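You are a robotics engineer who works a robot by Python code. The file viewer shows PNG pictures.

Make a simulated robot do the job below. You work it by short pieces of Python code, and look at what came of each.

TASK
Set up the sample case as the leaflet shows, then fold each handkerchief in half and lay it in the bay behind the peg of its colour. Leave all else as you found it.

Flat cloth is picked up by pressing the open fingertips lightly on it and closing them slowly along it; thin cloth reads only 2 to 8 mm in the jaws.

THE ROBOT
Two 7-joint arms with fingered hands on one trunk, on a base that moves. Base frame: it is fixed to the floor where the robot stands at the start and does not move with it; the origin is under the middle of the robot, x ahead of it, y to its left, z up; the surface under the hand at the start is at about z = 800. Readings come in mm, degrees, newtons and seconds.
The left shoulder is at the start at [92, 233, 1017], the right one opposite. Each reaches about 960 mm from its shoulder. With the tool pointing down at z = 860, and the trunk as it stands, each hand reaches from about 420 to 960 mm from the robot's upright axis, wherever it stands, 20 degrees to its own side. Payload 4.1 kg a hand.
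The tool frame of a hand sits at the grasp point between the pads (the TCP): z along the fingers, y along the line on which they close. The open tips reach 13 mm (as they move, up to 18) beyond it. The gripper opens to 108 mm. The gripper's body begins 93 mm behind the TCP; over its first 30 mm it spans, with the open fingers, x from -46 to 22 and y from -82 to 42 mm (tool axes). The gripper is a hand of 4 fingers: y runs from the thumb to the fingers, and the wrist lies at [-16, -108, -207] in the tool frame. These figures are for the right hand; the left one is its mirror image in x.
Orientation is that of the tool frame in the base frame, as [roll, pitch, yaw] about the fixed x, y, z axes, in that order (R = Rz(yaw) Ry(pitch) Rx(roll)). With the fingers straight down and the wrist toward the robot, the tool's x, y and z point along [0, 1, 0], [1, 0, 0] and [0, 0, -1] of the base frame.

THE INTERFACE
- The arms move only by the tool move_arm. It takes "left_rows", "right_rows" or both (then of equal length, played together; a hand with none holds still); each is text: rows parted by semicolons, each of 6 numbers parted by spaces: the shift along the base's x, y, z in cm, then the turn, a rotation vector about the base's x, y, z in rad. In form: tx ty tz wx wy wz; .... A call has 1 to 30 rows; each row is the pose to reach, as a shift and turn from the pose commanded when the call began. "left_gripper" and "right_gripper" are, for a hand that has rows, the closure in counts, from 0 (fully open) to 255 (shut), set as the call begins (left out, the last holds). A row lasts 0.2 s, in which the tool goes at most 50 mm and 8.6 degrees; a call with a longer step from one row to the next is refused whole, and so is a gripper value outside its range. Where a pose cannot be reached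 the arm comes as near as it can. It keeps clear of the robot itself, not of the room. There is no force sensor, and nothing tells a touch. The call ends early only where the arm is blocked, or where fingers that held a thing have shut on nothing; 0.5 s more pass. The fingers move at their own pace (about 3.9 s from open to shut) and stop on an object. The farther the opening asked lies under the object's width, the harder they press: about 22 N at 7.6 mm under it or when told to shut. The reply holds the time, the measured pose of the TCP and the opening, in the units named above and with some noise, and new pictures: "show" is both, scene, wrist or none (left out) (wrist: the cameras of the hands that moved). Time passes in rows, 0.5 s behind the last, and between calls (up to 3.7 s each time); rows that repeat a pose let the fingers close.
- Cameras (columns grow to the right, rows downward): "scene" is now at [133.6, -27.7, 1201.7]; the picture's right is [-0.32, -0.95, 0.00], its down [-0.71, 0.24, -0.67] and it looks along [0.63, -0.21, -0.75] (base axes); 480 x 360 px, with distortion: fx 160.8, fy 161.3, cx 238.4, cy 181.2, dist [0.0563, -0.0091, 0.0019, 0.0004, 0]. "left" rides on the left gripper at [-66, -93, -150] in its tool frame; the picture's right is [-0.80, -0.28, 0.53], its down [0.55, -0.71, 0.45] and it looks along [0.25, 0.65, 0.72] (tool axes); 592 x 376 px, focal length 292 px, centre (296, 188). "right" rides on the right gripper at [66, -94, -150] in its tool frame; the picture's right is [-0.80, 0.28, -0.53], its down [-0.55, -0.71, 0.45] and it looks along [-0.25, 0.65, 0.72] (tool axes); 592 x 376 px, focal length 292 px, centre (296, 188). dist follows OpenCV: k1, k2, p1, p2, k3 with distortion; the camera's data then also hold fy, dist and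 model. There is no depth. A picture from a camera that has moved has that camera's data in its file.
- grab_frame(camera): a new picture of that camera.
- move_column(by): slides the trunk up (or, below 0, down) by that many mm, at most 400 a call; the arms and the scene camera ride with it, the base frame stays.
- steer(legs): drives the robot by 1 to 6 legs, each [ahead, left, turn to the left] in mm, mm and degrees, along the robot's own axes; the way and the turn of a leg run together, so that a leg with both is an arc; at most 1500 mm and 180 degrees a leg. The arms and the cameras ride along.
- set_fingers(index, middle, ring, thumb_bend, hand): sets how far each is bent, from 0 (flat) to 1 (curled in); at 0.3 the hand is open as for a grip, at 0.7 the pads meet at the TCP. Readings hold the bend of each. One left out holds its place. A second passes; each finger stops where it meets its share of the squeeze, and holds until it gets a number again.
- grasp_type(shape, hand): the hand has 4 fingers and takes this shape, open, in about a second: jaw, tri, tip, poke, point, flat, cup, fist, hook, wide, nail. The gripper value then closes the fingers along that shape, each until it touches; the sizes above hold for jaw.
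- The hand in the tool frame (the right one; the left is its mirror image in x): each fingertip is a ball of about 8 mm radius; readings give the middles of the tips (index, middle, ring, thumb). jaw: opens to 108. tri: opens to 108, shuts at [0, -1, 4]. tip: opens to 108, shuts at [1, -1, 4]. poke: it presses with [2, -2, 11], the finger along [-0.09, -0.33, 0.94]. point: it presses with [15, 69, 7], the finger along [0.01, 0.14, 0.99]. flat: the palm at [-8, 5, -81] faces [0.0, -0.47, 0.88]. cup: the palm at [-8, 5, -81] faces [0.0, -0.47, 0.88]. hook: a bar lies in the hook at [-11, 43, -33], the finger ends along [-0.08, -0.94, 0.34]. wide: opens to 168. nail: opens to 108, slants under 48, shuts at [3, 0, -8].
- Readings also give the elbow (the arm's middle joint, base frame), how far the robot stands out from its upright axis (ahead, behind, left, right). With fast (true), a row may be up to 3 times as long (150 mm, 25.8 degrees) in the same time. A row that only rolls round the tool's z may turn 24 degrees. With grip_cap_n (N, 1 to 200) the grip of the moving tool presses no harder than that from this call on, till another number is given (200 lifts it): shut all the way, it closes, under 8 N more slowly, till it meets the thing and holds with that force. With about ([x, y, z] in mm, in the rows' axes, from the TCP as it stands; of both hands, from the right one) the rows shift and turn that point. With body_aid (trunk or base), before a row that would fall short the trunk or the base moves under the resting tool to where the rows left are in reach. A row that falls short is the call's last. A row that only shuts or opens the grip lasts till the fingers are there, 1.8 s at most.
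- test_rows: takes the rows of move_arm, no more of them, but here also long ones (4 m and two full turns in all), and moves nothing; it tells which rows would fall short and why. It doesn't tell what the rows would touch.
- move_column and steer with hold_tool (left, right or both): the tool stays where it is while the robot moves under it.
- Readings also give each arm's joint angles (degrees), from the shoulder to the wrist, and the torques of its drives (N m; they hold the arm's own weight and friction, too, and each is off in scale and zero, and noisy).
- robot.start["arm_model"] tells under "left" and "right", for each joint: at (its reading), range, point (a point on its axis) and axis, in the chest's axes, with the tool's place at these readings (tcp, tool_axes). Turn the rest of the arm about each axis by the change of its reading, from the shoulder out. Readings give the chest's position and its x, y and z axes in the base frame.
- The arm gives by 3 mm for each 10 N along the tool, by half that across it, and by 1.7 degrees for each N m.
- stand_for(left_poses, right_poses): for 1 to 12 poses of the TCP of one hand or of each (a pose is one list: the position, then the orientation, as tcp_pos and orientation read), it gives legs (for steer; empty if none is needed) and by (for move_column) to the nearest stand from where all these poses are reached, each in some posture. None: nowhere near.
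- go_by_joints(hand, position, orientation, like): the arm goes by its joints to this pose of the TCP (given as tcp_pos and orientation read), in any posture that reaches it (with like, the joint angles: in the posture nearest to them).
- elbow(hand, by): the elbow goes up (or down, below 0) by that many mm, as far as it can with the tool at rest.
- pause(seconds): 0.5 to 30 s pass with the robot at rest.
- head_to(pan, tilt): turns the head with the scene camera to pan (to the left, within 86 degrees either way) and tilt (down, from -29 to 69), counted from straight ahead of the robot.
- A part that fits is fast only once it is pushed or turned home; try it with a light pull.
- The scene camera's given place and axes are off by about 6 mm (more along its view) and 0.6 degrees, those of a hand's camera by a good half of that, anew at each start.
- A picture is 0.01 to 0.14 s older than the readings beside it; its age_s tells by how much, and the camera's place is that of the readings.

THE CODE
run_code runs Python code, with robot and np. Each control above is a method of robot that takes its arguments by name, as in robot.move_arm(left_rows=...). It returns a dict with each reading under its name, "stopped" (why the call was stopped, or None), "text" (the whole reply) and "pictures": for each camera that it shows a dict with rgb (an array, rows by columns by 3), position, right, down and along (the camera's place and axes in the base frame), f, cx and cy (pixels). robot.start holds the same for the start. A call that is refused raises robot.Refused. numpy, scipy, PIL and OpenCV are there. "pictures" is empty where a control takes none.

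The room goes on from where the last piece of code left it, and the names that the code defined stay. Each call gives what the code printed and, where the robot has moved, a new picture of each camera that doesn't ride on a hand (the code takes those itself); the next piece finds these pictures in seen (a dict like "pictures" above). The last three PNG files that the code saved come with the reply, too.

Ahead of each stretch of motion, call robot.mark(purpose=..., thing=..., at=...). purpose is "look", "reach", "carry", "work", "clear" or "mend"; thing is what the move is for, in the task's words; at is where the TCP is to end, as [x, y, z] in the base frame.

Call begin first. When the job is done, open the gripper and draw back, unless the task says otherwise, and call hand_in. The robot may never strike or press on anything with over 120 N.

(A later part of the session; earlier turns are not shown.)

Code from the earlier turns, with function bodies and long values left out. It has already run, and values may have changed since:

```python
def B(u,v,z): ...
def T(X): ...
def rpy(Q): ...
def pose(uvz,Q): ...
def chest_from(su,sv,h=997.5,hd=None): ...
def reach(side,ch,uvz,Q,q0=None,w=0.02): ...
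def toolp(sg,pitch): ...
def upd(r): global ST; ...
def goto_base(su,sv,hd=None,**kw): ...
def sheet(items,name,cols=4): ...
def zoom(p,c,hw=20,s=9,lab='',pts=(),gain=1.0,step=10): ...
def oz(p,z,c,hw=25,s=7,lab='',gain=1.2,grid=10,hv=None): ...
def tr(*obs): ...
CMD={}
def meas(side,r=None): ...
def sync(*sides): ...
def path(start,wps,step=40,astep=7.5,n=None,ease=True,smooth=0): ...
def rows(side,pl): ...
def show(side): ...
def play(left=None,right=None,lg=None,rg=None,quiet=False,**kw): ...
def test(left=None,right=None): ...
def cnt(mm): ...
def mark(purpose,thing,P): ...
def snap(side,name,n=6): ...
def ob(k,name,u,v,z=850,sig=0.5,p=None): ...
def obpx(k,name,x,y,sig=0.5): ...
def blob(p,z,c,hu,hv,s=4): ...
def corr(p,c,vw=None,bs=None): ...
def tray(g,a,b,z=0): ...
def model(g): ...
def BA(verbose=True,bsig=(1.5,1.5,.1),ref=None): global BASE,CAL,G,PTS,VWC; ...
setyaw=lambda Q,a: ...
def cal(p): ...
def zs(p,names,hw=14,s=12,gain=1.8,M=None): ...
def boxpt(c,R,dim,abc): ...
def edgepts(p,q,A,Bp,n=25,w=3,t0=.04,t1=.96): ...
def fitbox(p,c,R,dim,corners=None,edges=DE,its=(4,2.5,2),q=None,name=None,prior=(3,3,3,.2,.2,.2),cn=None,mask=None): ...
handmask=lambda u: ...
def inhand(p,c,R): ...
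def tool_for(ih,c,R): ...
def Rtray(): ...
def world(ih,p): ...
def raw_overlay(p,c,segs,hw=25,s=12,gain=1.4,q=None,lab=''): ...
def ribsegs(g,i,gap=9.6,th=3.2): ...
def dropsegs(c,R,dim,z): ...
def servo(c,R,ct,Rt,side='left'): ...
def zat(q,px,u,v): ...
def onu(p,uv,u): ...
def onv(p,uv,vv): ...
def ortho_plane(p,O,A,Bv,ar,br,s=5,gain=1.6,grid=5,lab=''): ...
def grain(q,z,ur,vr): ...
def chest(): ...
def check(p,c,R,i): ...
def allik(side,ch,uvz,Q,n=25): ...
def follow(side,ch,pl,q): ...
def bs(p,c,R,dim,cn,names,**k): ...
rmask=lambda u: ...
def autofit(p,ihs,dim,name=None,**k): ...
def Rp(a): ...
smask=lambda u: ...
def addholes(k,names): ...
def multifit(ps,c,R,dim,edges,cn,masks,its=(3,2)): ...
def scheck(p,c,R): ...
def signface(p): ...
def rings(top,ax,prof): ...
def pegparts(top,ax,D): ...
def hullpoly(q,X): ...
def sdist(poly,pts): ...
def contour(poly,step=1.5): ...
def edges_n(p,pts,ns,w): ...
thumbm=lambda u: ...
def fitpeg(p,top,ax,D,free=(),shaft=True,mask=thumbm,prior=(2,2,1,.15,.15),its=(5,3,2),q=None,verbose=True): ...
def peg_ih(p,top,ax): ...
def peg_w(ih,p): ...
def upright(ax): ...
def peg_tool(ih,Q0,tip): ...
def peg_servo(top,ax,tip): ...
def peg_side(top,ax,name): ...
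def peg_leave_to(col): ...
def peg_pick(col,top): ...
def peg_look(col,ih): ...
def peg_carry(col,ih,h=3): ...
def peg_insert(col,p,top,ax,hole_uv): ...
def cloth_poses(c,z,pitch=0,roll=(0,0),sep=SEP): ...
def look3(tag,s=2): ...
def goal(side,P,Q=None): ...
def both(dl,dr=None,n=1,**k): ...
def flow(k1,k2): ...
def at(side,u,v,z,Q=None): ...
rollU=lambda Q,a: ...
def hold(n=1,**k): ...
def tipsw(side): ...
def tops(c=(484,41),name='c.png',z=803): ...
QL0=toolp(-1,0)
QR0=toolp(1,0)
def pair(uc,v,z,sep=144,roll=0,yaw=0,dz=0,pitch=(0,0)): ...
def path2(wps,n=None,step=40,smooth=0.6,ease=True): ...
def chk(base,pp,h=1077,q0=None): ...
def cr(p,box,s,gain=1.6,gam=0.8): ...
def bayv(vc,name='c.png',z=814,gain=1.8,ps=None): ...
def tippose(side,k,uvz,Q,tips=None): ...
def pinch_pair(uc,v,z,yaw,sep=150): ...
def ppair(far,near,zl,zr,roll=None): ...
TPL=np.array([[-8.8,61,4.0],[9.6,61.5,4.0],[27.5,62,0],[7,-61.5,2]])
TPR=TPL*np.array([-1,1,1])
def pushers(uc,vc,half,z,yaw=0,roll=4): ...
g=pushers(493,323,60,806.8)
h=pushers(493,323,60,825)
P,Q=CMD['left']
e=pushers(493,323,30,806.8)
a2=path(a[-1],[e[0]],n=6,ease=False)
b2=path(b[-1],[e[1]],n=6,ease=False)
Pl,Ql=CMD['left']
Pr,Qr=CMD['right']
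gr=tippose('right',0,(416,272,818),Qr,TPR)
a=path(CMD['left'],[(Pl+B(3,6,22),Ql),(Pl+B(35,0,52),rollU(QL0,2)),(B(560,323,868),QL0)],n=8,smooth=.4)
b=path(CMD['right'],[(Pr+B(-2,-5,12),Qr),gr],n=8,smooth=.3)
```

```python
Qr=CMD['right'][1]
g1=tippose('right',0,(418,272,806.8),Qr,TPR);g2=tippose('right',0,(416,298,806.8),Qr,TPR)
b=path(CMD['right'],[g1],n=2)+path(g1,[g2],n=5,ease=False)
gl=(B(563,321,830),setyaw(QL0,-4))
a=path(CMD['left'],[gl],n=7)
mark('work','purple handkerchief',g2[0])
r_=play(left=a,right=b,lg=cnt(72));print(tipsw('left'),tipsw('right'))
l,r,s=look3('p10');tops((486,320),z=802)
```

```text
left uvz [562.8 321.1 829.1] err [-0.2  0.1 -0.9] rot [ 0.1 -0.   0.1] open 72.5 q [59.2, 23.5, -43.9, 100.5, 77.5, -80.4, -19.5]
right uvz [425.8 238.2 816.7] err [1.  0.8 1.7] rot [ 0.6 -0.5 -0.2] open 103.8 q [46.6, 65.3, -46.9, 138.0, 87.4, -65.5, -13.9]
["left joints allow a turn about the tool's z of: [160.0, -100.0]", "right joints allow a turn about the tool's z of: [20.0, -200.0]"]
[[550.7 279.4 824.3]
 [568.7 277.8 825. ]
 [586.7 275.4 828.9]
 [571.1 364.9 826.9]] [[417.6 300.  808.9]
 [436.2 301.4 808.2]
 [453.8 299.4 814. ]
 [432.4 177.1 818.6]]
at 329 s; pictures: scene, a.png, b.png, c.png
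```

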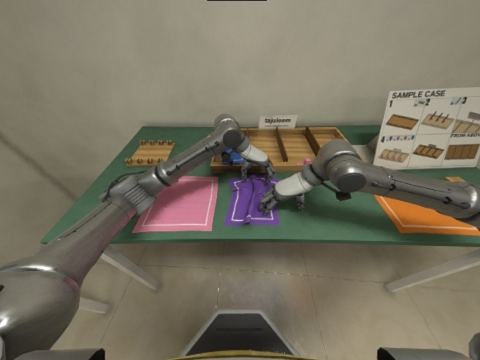

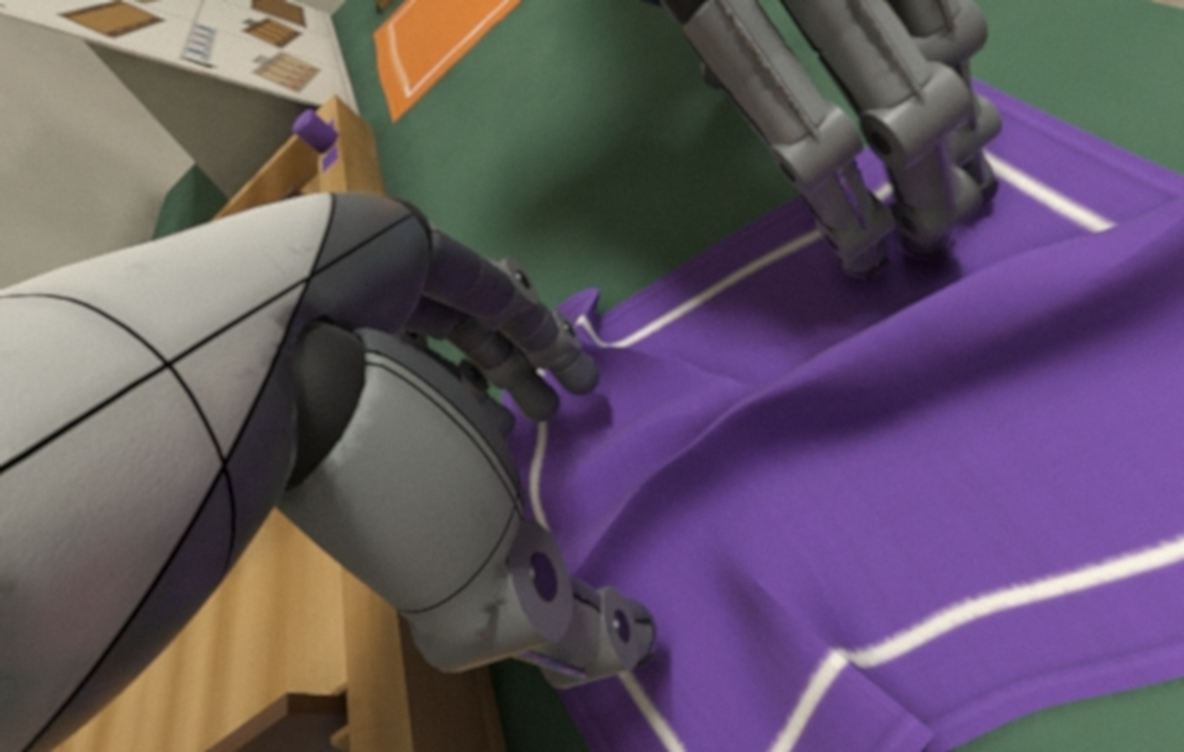

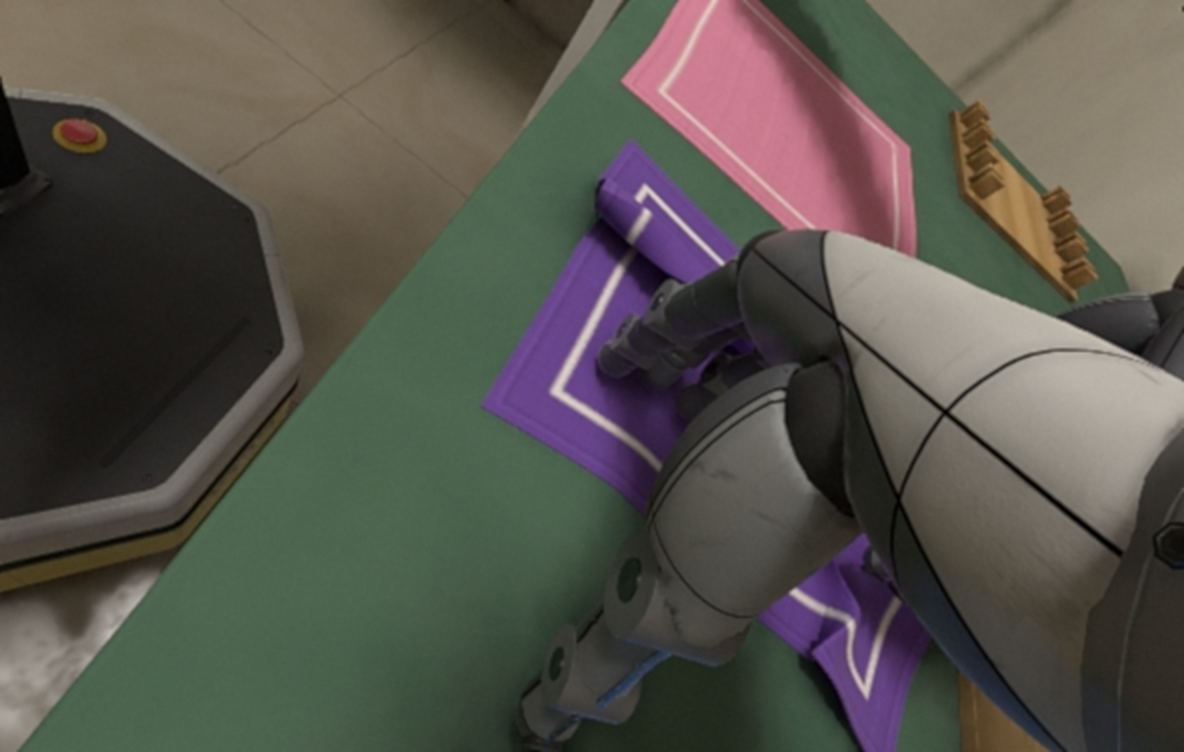

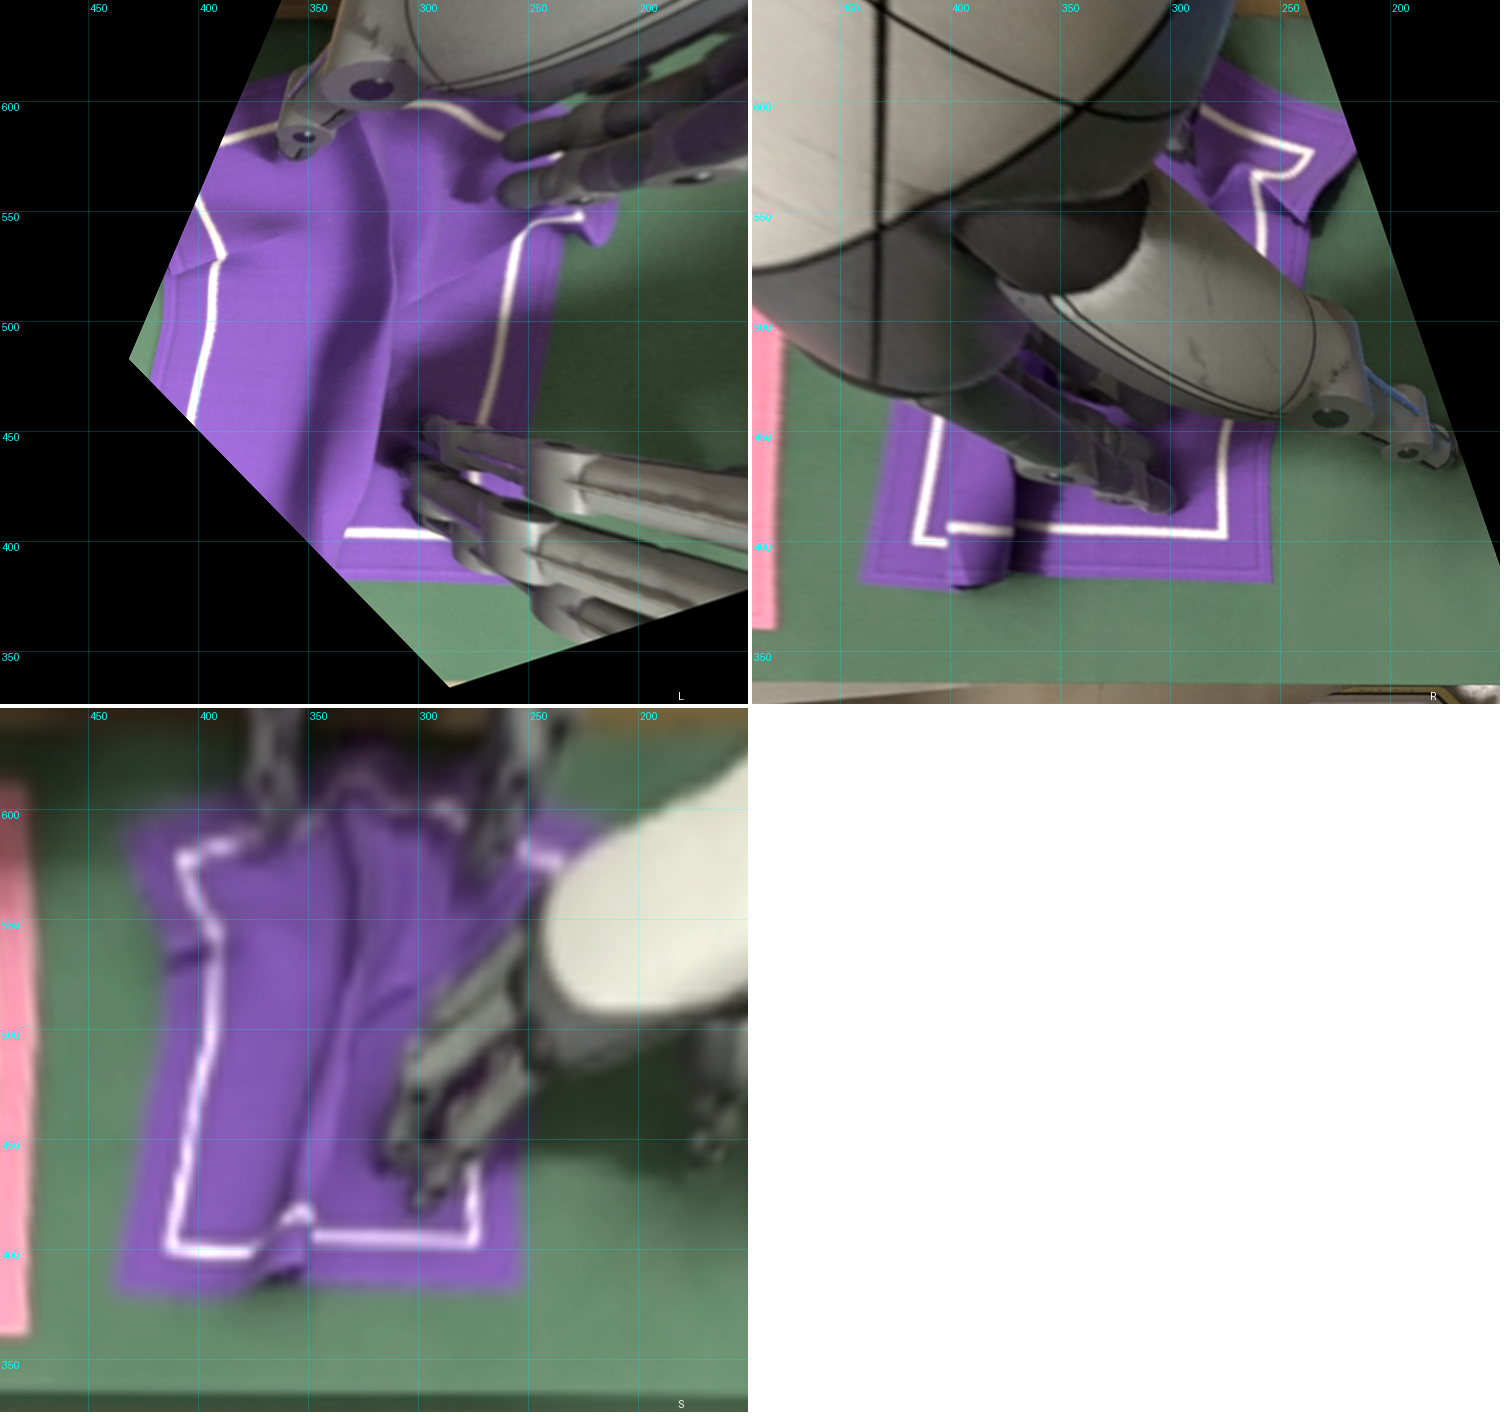

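```python
Pr,Qr=CMD['right']
Qn=setyaw(QR0,-10)
b=path(CMD['right'],[(Pr+B(0,-3,25),Qr),(B(424,265,866),rollU(QR0,-2)),(B(424,350,866),Qn),(B(424,353,835),Qn),(B(424,353,815.5),Qn)],n=11,smooth=.3)
gl=(B(566,322,816),setyaw(QL0,-4))
a=[CMD['left']]*6+path(CMD['left'],[gl],n=5)
test(a,b)
mark('reach','purple handkerchief',b[-1][0])
r_=play(left=a,right=b,lg=cnt(56),rg=cnt(50));print(tipsw('left'),tipsw('right'))
l,r,s=look3('p11');tops((486,320),z=802)
```

```text
every row is in reach
left fingertips at the last pose, as now bent (base frame): [[618.0, 63.0, 811.0], [634.0, 55.0, 811.0], [650.0, 47.0, 815.0], [667.0, 136.0, 812.0]]
right fingertips at the last pose, as now bent (base frame): [[547.0, 235.0, 810.0], [567.0, 232.0, 810.0], [579.0, 217.0, 814.0], [498.0, 123.0, 812.0]]
left uvz [566.1 321.8 815.7] err [ 0.1 -0.2 -0.3] rot [ 0.1 -0.   0.1] open 55.8 q [58.4, 23.2, -44.5, 99.5, 76.8, -79.6, -20.8]
right uvz [423.7 354.4 814.3] err [-0.3  1.4 -1.2] rot [-0.4  0.2  0.2] open 49.9 q [51.1, 48.9, -55.3, 138.4, 66.3, -67.9, 12.3]
["left joints allow a turn about the tool's z of: [160.0, -60.0]", "right joints allow a turn about the tool's z of: [60.0, -80.0]"]
[[554.5 287.4 811.6]
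 [573.5 285.  812. ]
 [590.5 283.4 816. ]
 [571.8 357.5 812.2]] [[420.3 388.7 809.4]
 [438.8 384.7 810.8]
 [456.  383.3 814.6]
 [421.3 321.6 811.7]]
at 332 s; pictures: scene, a.png, b.png, c.png
```

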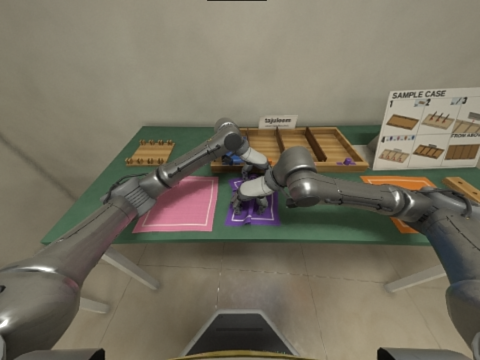

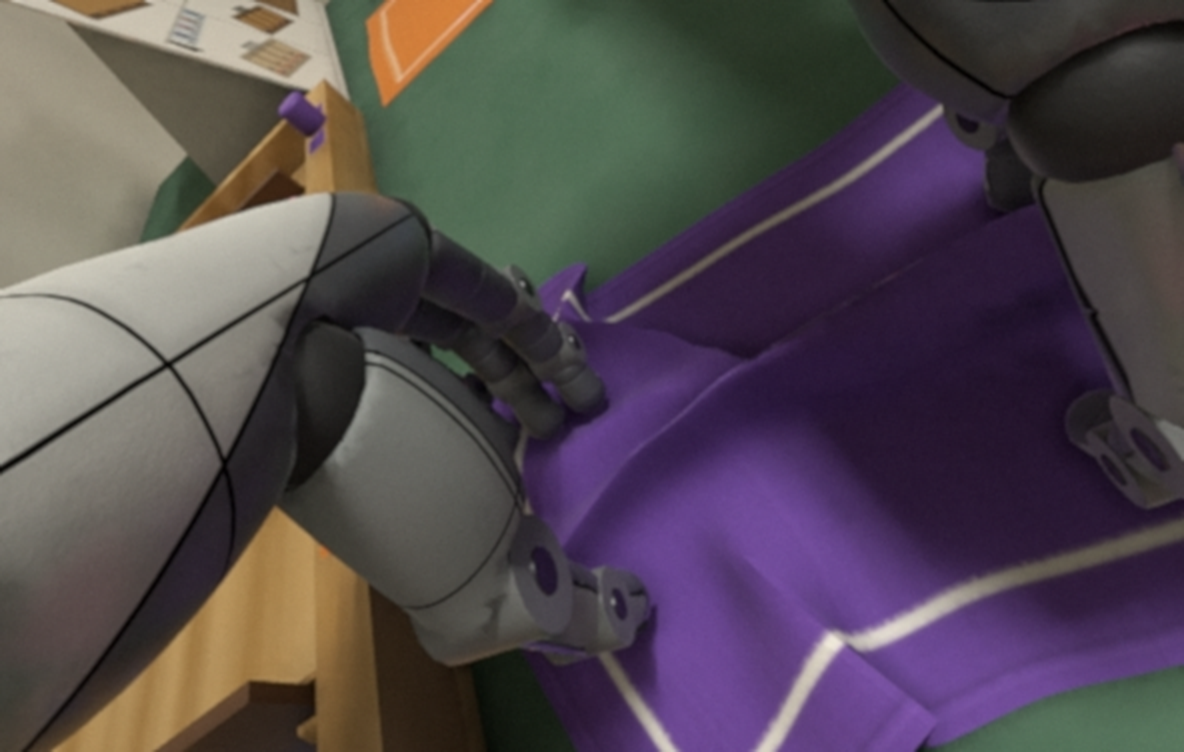

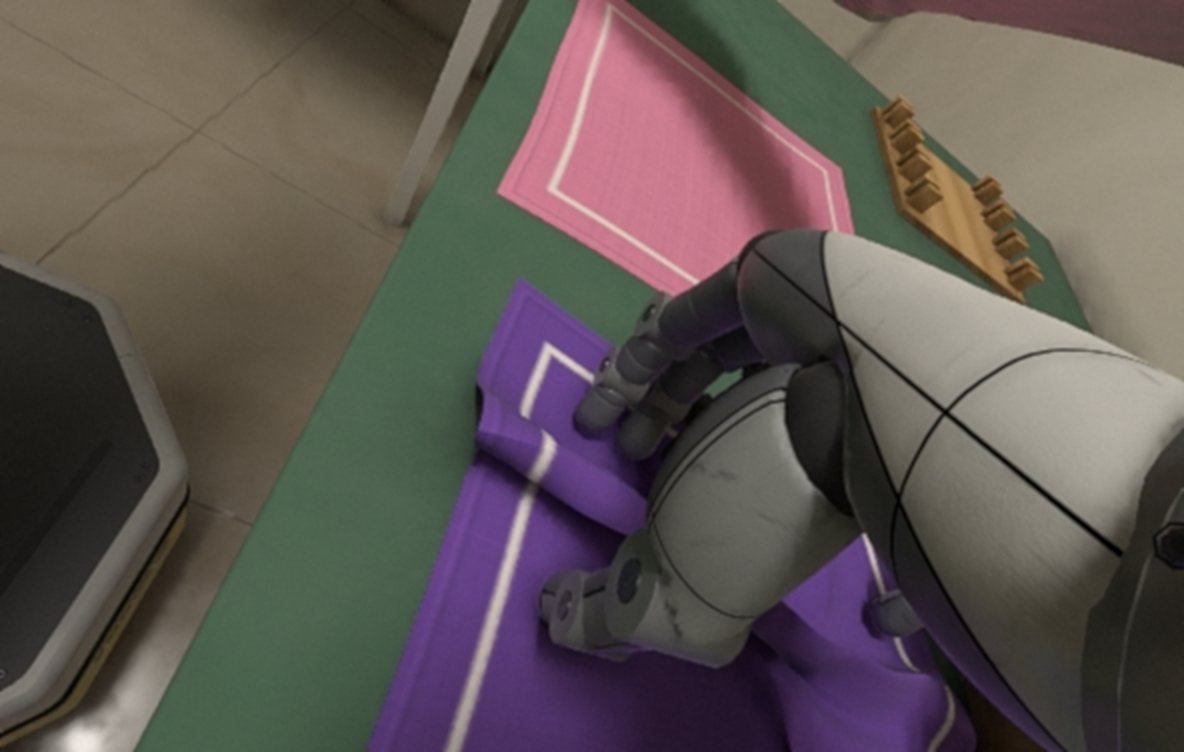

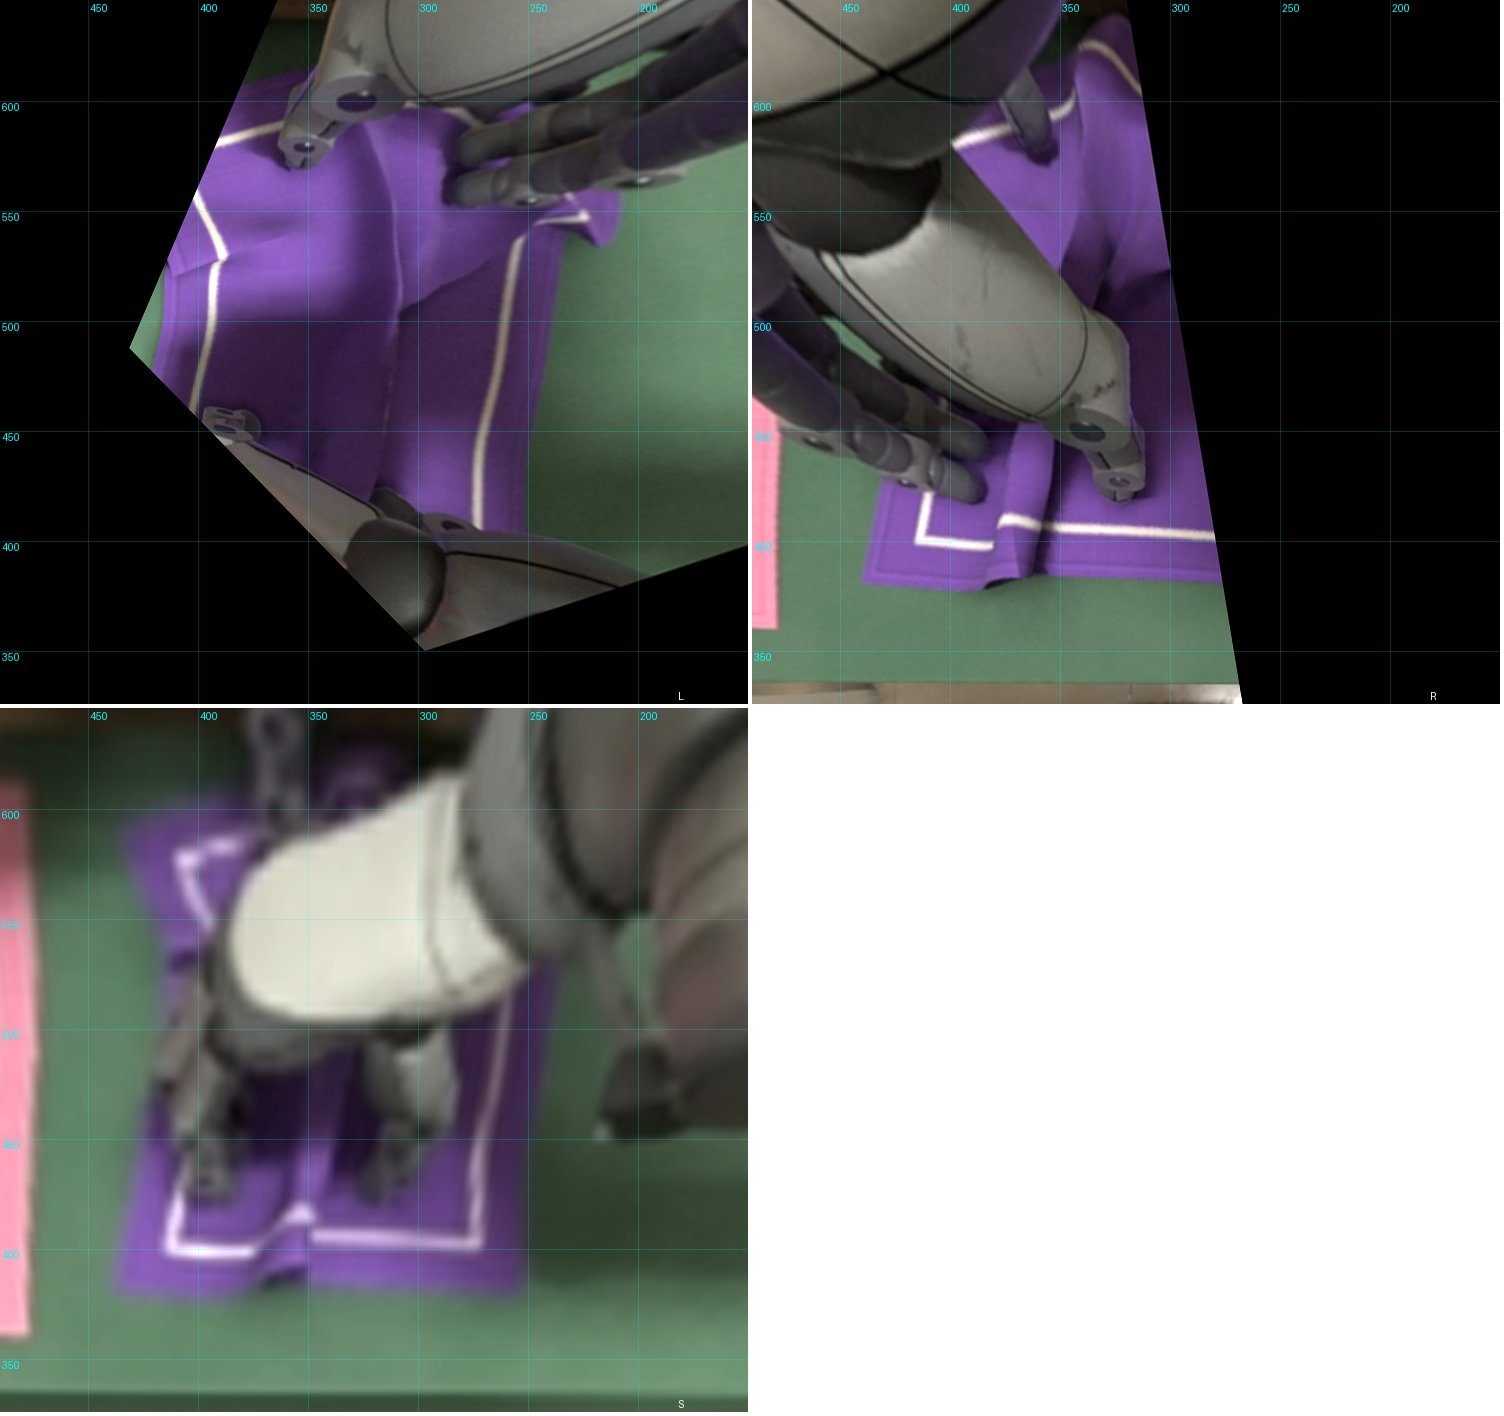

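```python
Pr,Qr=CMD['right'];Pl,Ql=CMD['left']
gr=(B(423,332,817),Qr)
b=[(Pr+B(0,-2.5,1.5),Qr)]+path((Pr+B(0,-2.5,1.5),Qr),[gr],n=8,ease=False)+[gr]*2
a=[(Pl+B(0,0,-0.5),Ql)]*11
mark('reach','purple handkerchief',gr[0])
r_=play(left=a,right=b,lg=255,rg=255);print(tipsw('left'),tipsw('right'))
l,r,s=look3('p12');tops((486,320),z=802)
```

```text
left uvz [566.  322.2 816. ] err [0.  0.2 0.5] rot [-0.  -0.1  0.1] open 0.0 q [58.3, 23.2, -44.5, 99.5, 76.8, -79.5, -20.8]
right uvz [423.4 333.3 815.9] err [ 0.4  1.3 -1.1] rot [-0.4  0.1  0.2] open 0.0 q [49.9, 52.4, -53.8, 139.5, 68.6, -66.6, 10.1]
["left joints allow a turn about the tool's z of: [160.0, -70.0]", "right joints allow a turn about the tool's z of: [20.0, -90.0]"]
[[557.4 321.1 811.8]
 [574.5 319.2 809.3]
 [593.2 320.5 815.4]
 [566.8 336.8 811.7]] [[417.4 336.2 811.7]
 [433.  333.4 811.6]
 [449.6 328.5 815.6]
 [420.7 322.6 812.4]]
at 335 s; pictures: scene, a.png, b.png, c.png
```

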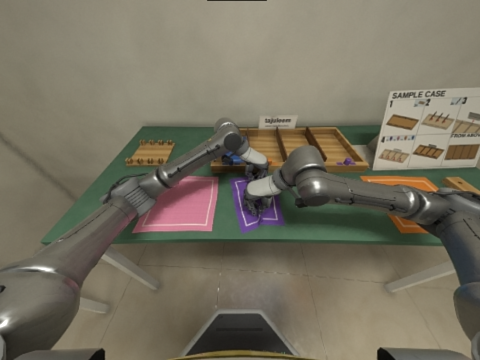

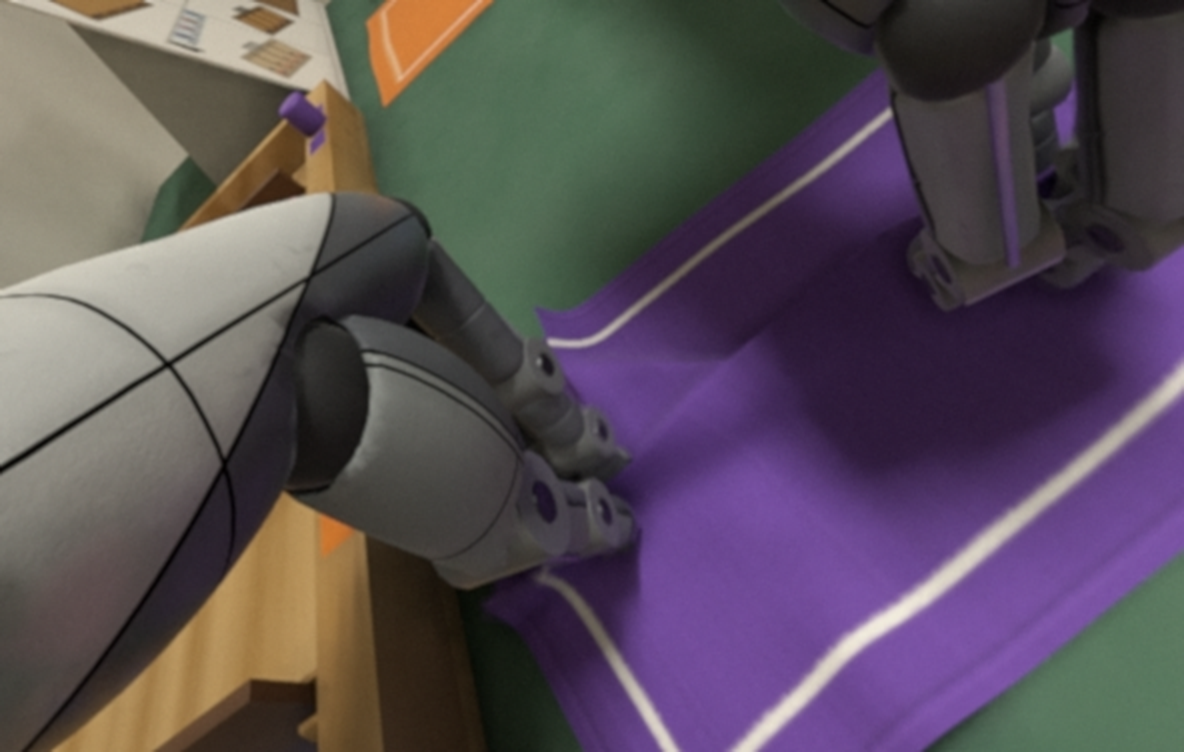

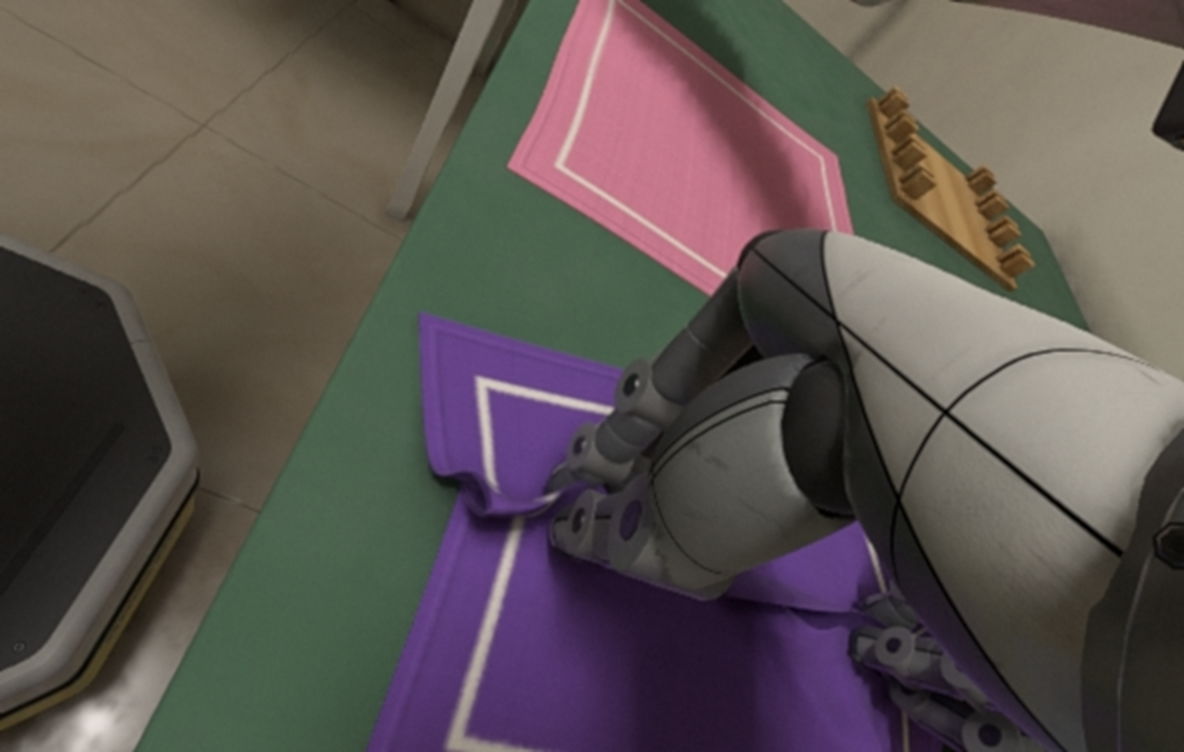

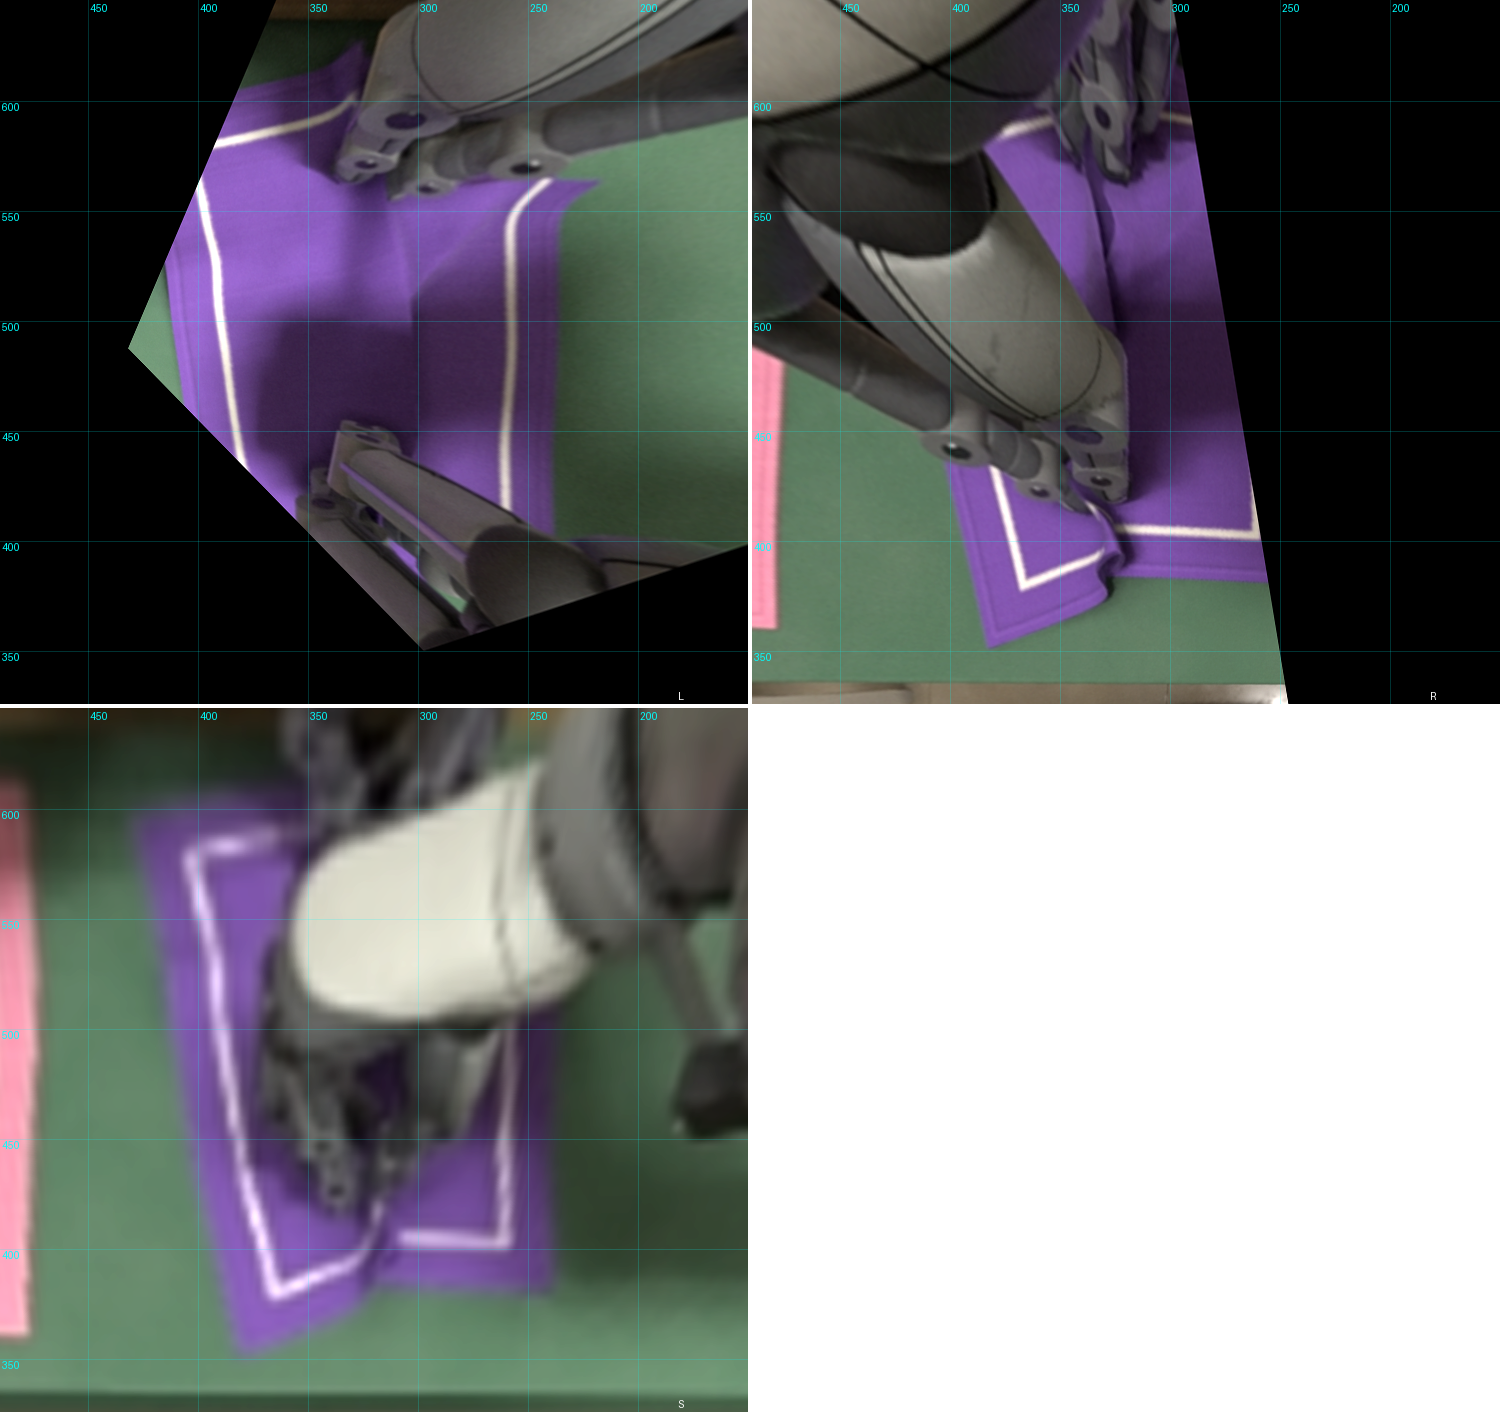

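```python
gl=(B(568,326,880),setyaw(QL0,-1)); gr=(B(421,329,872),setyaw(QR0,-2))
mark('carry','purple handkerchief',gr[0])
r_=play(left=path(CMD['left'],[gl],n=5),right=path(CMD['right'],[gr],n=5))
l,r,s=look3('p13');cr(s,(215,160,305,240),10,gain=1.3).save('c.png')
```

```text
left uvz [568.1 325.8 879.5] err [ 0.1 -0.2 -0.5] rot [ 0.1  0.1 -0. ] open 0.0 q [63.0, 24.7, -41.2, 101.8, 79.5, -83.0, -14.2]
right uvz [421.8 330.4 870.3] err [ 0.8  1.4 -1.7] rot [-0.  -0.2  0.1] open 0.0 q [56.8, 54.9, -49.0, 139.2, 83.7, -67.4, 2.5]
["left joints allow a turn about the tool's z of: [160.0, -70.0]", "right joints allow a turn about the tool's z of: [20.0, -90.0]"]
at 337 s; pictures: scene, a.png, b.png, c.png
```

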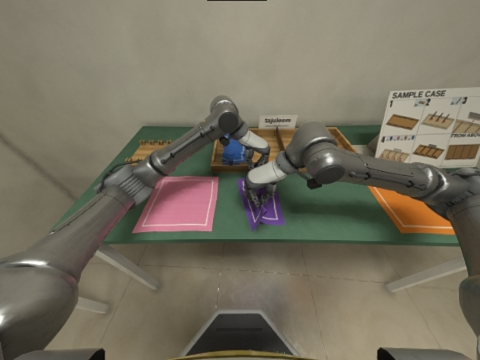

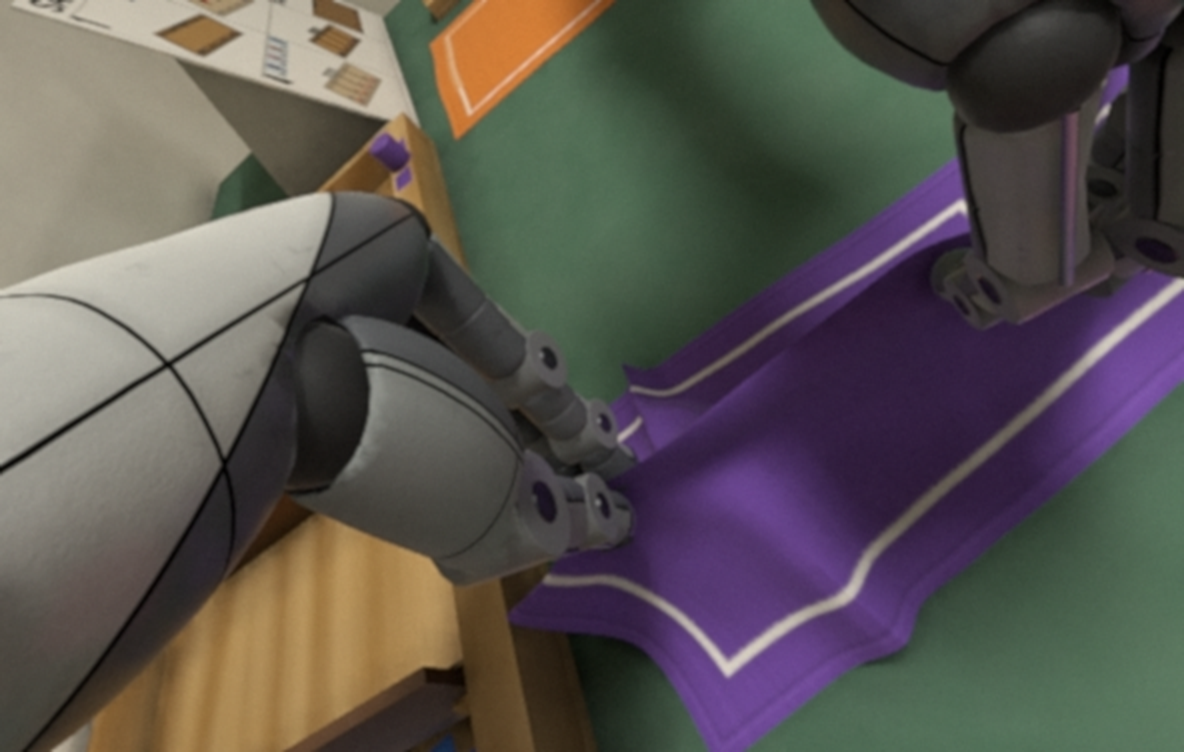

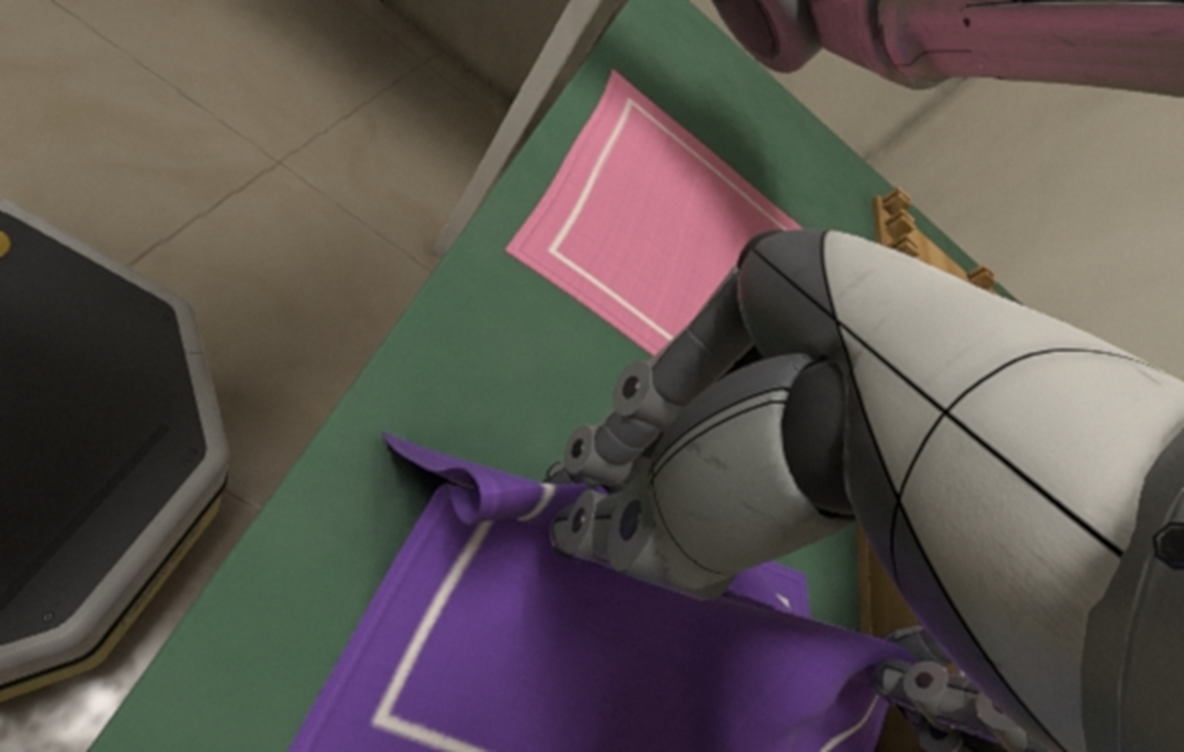

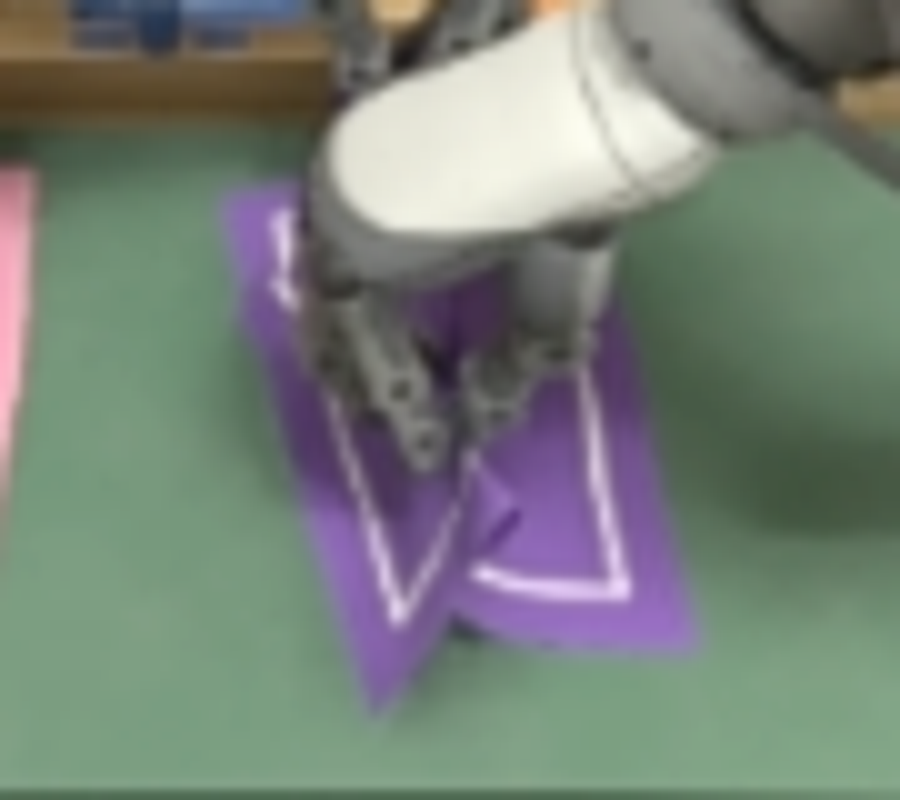

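```python
tops((486,320),z=802)
cr(l,(240,130,520,376),4,gain=1.3).save('a.png');cr(r,(130,200,460,376),4,gain=1.3).save('b.png')
```

```text
at 337 s; pictures: c.png, a.png, b.png
```

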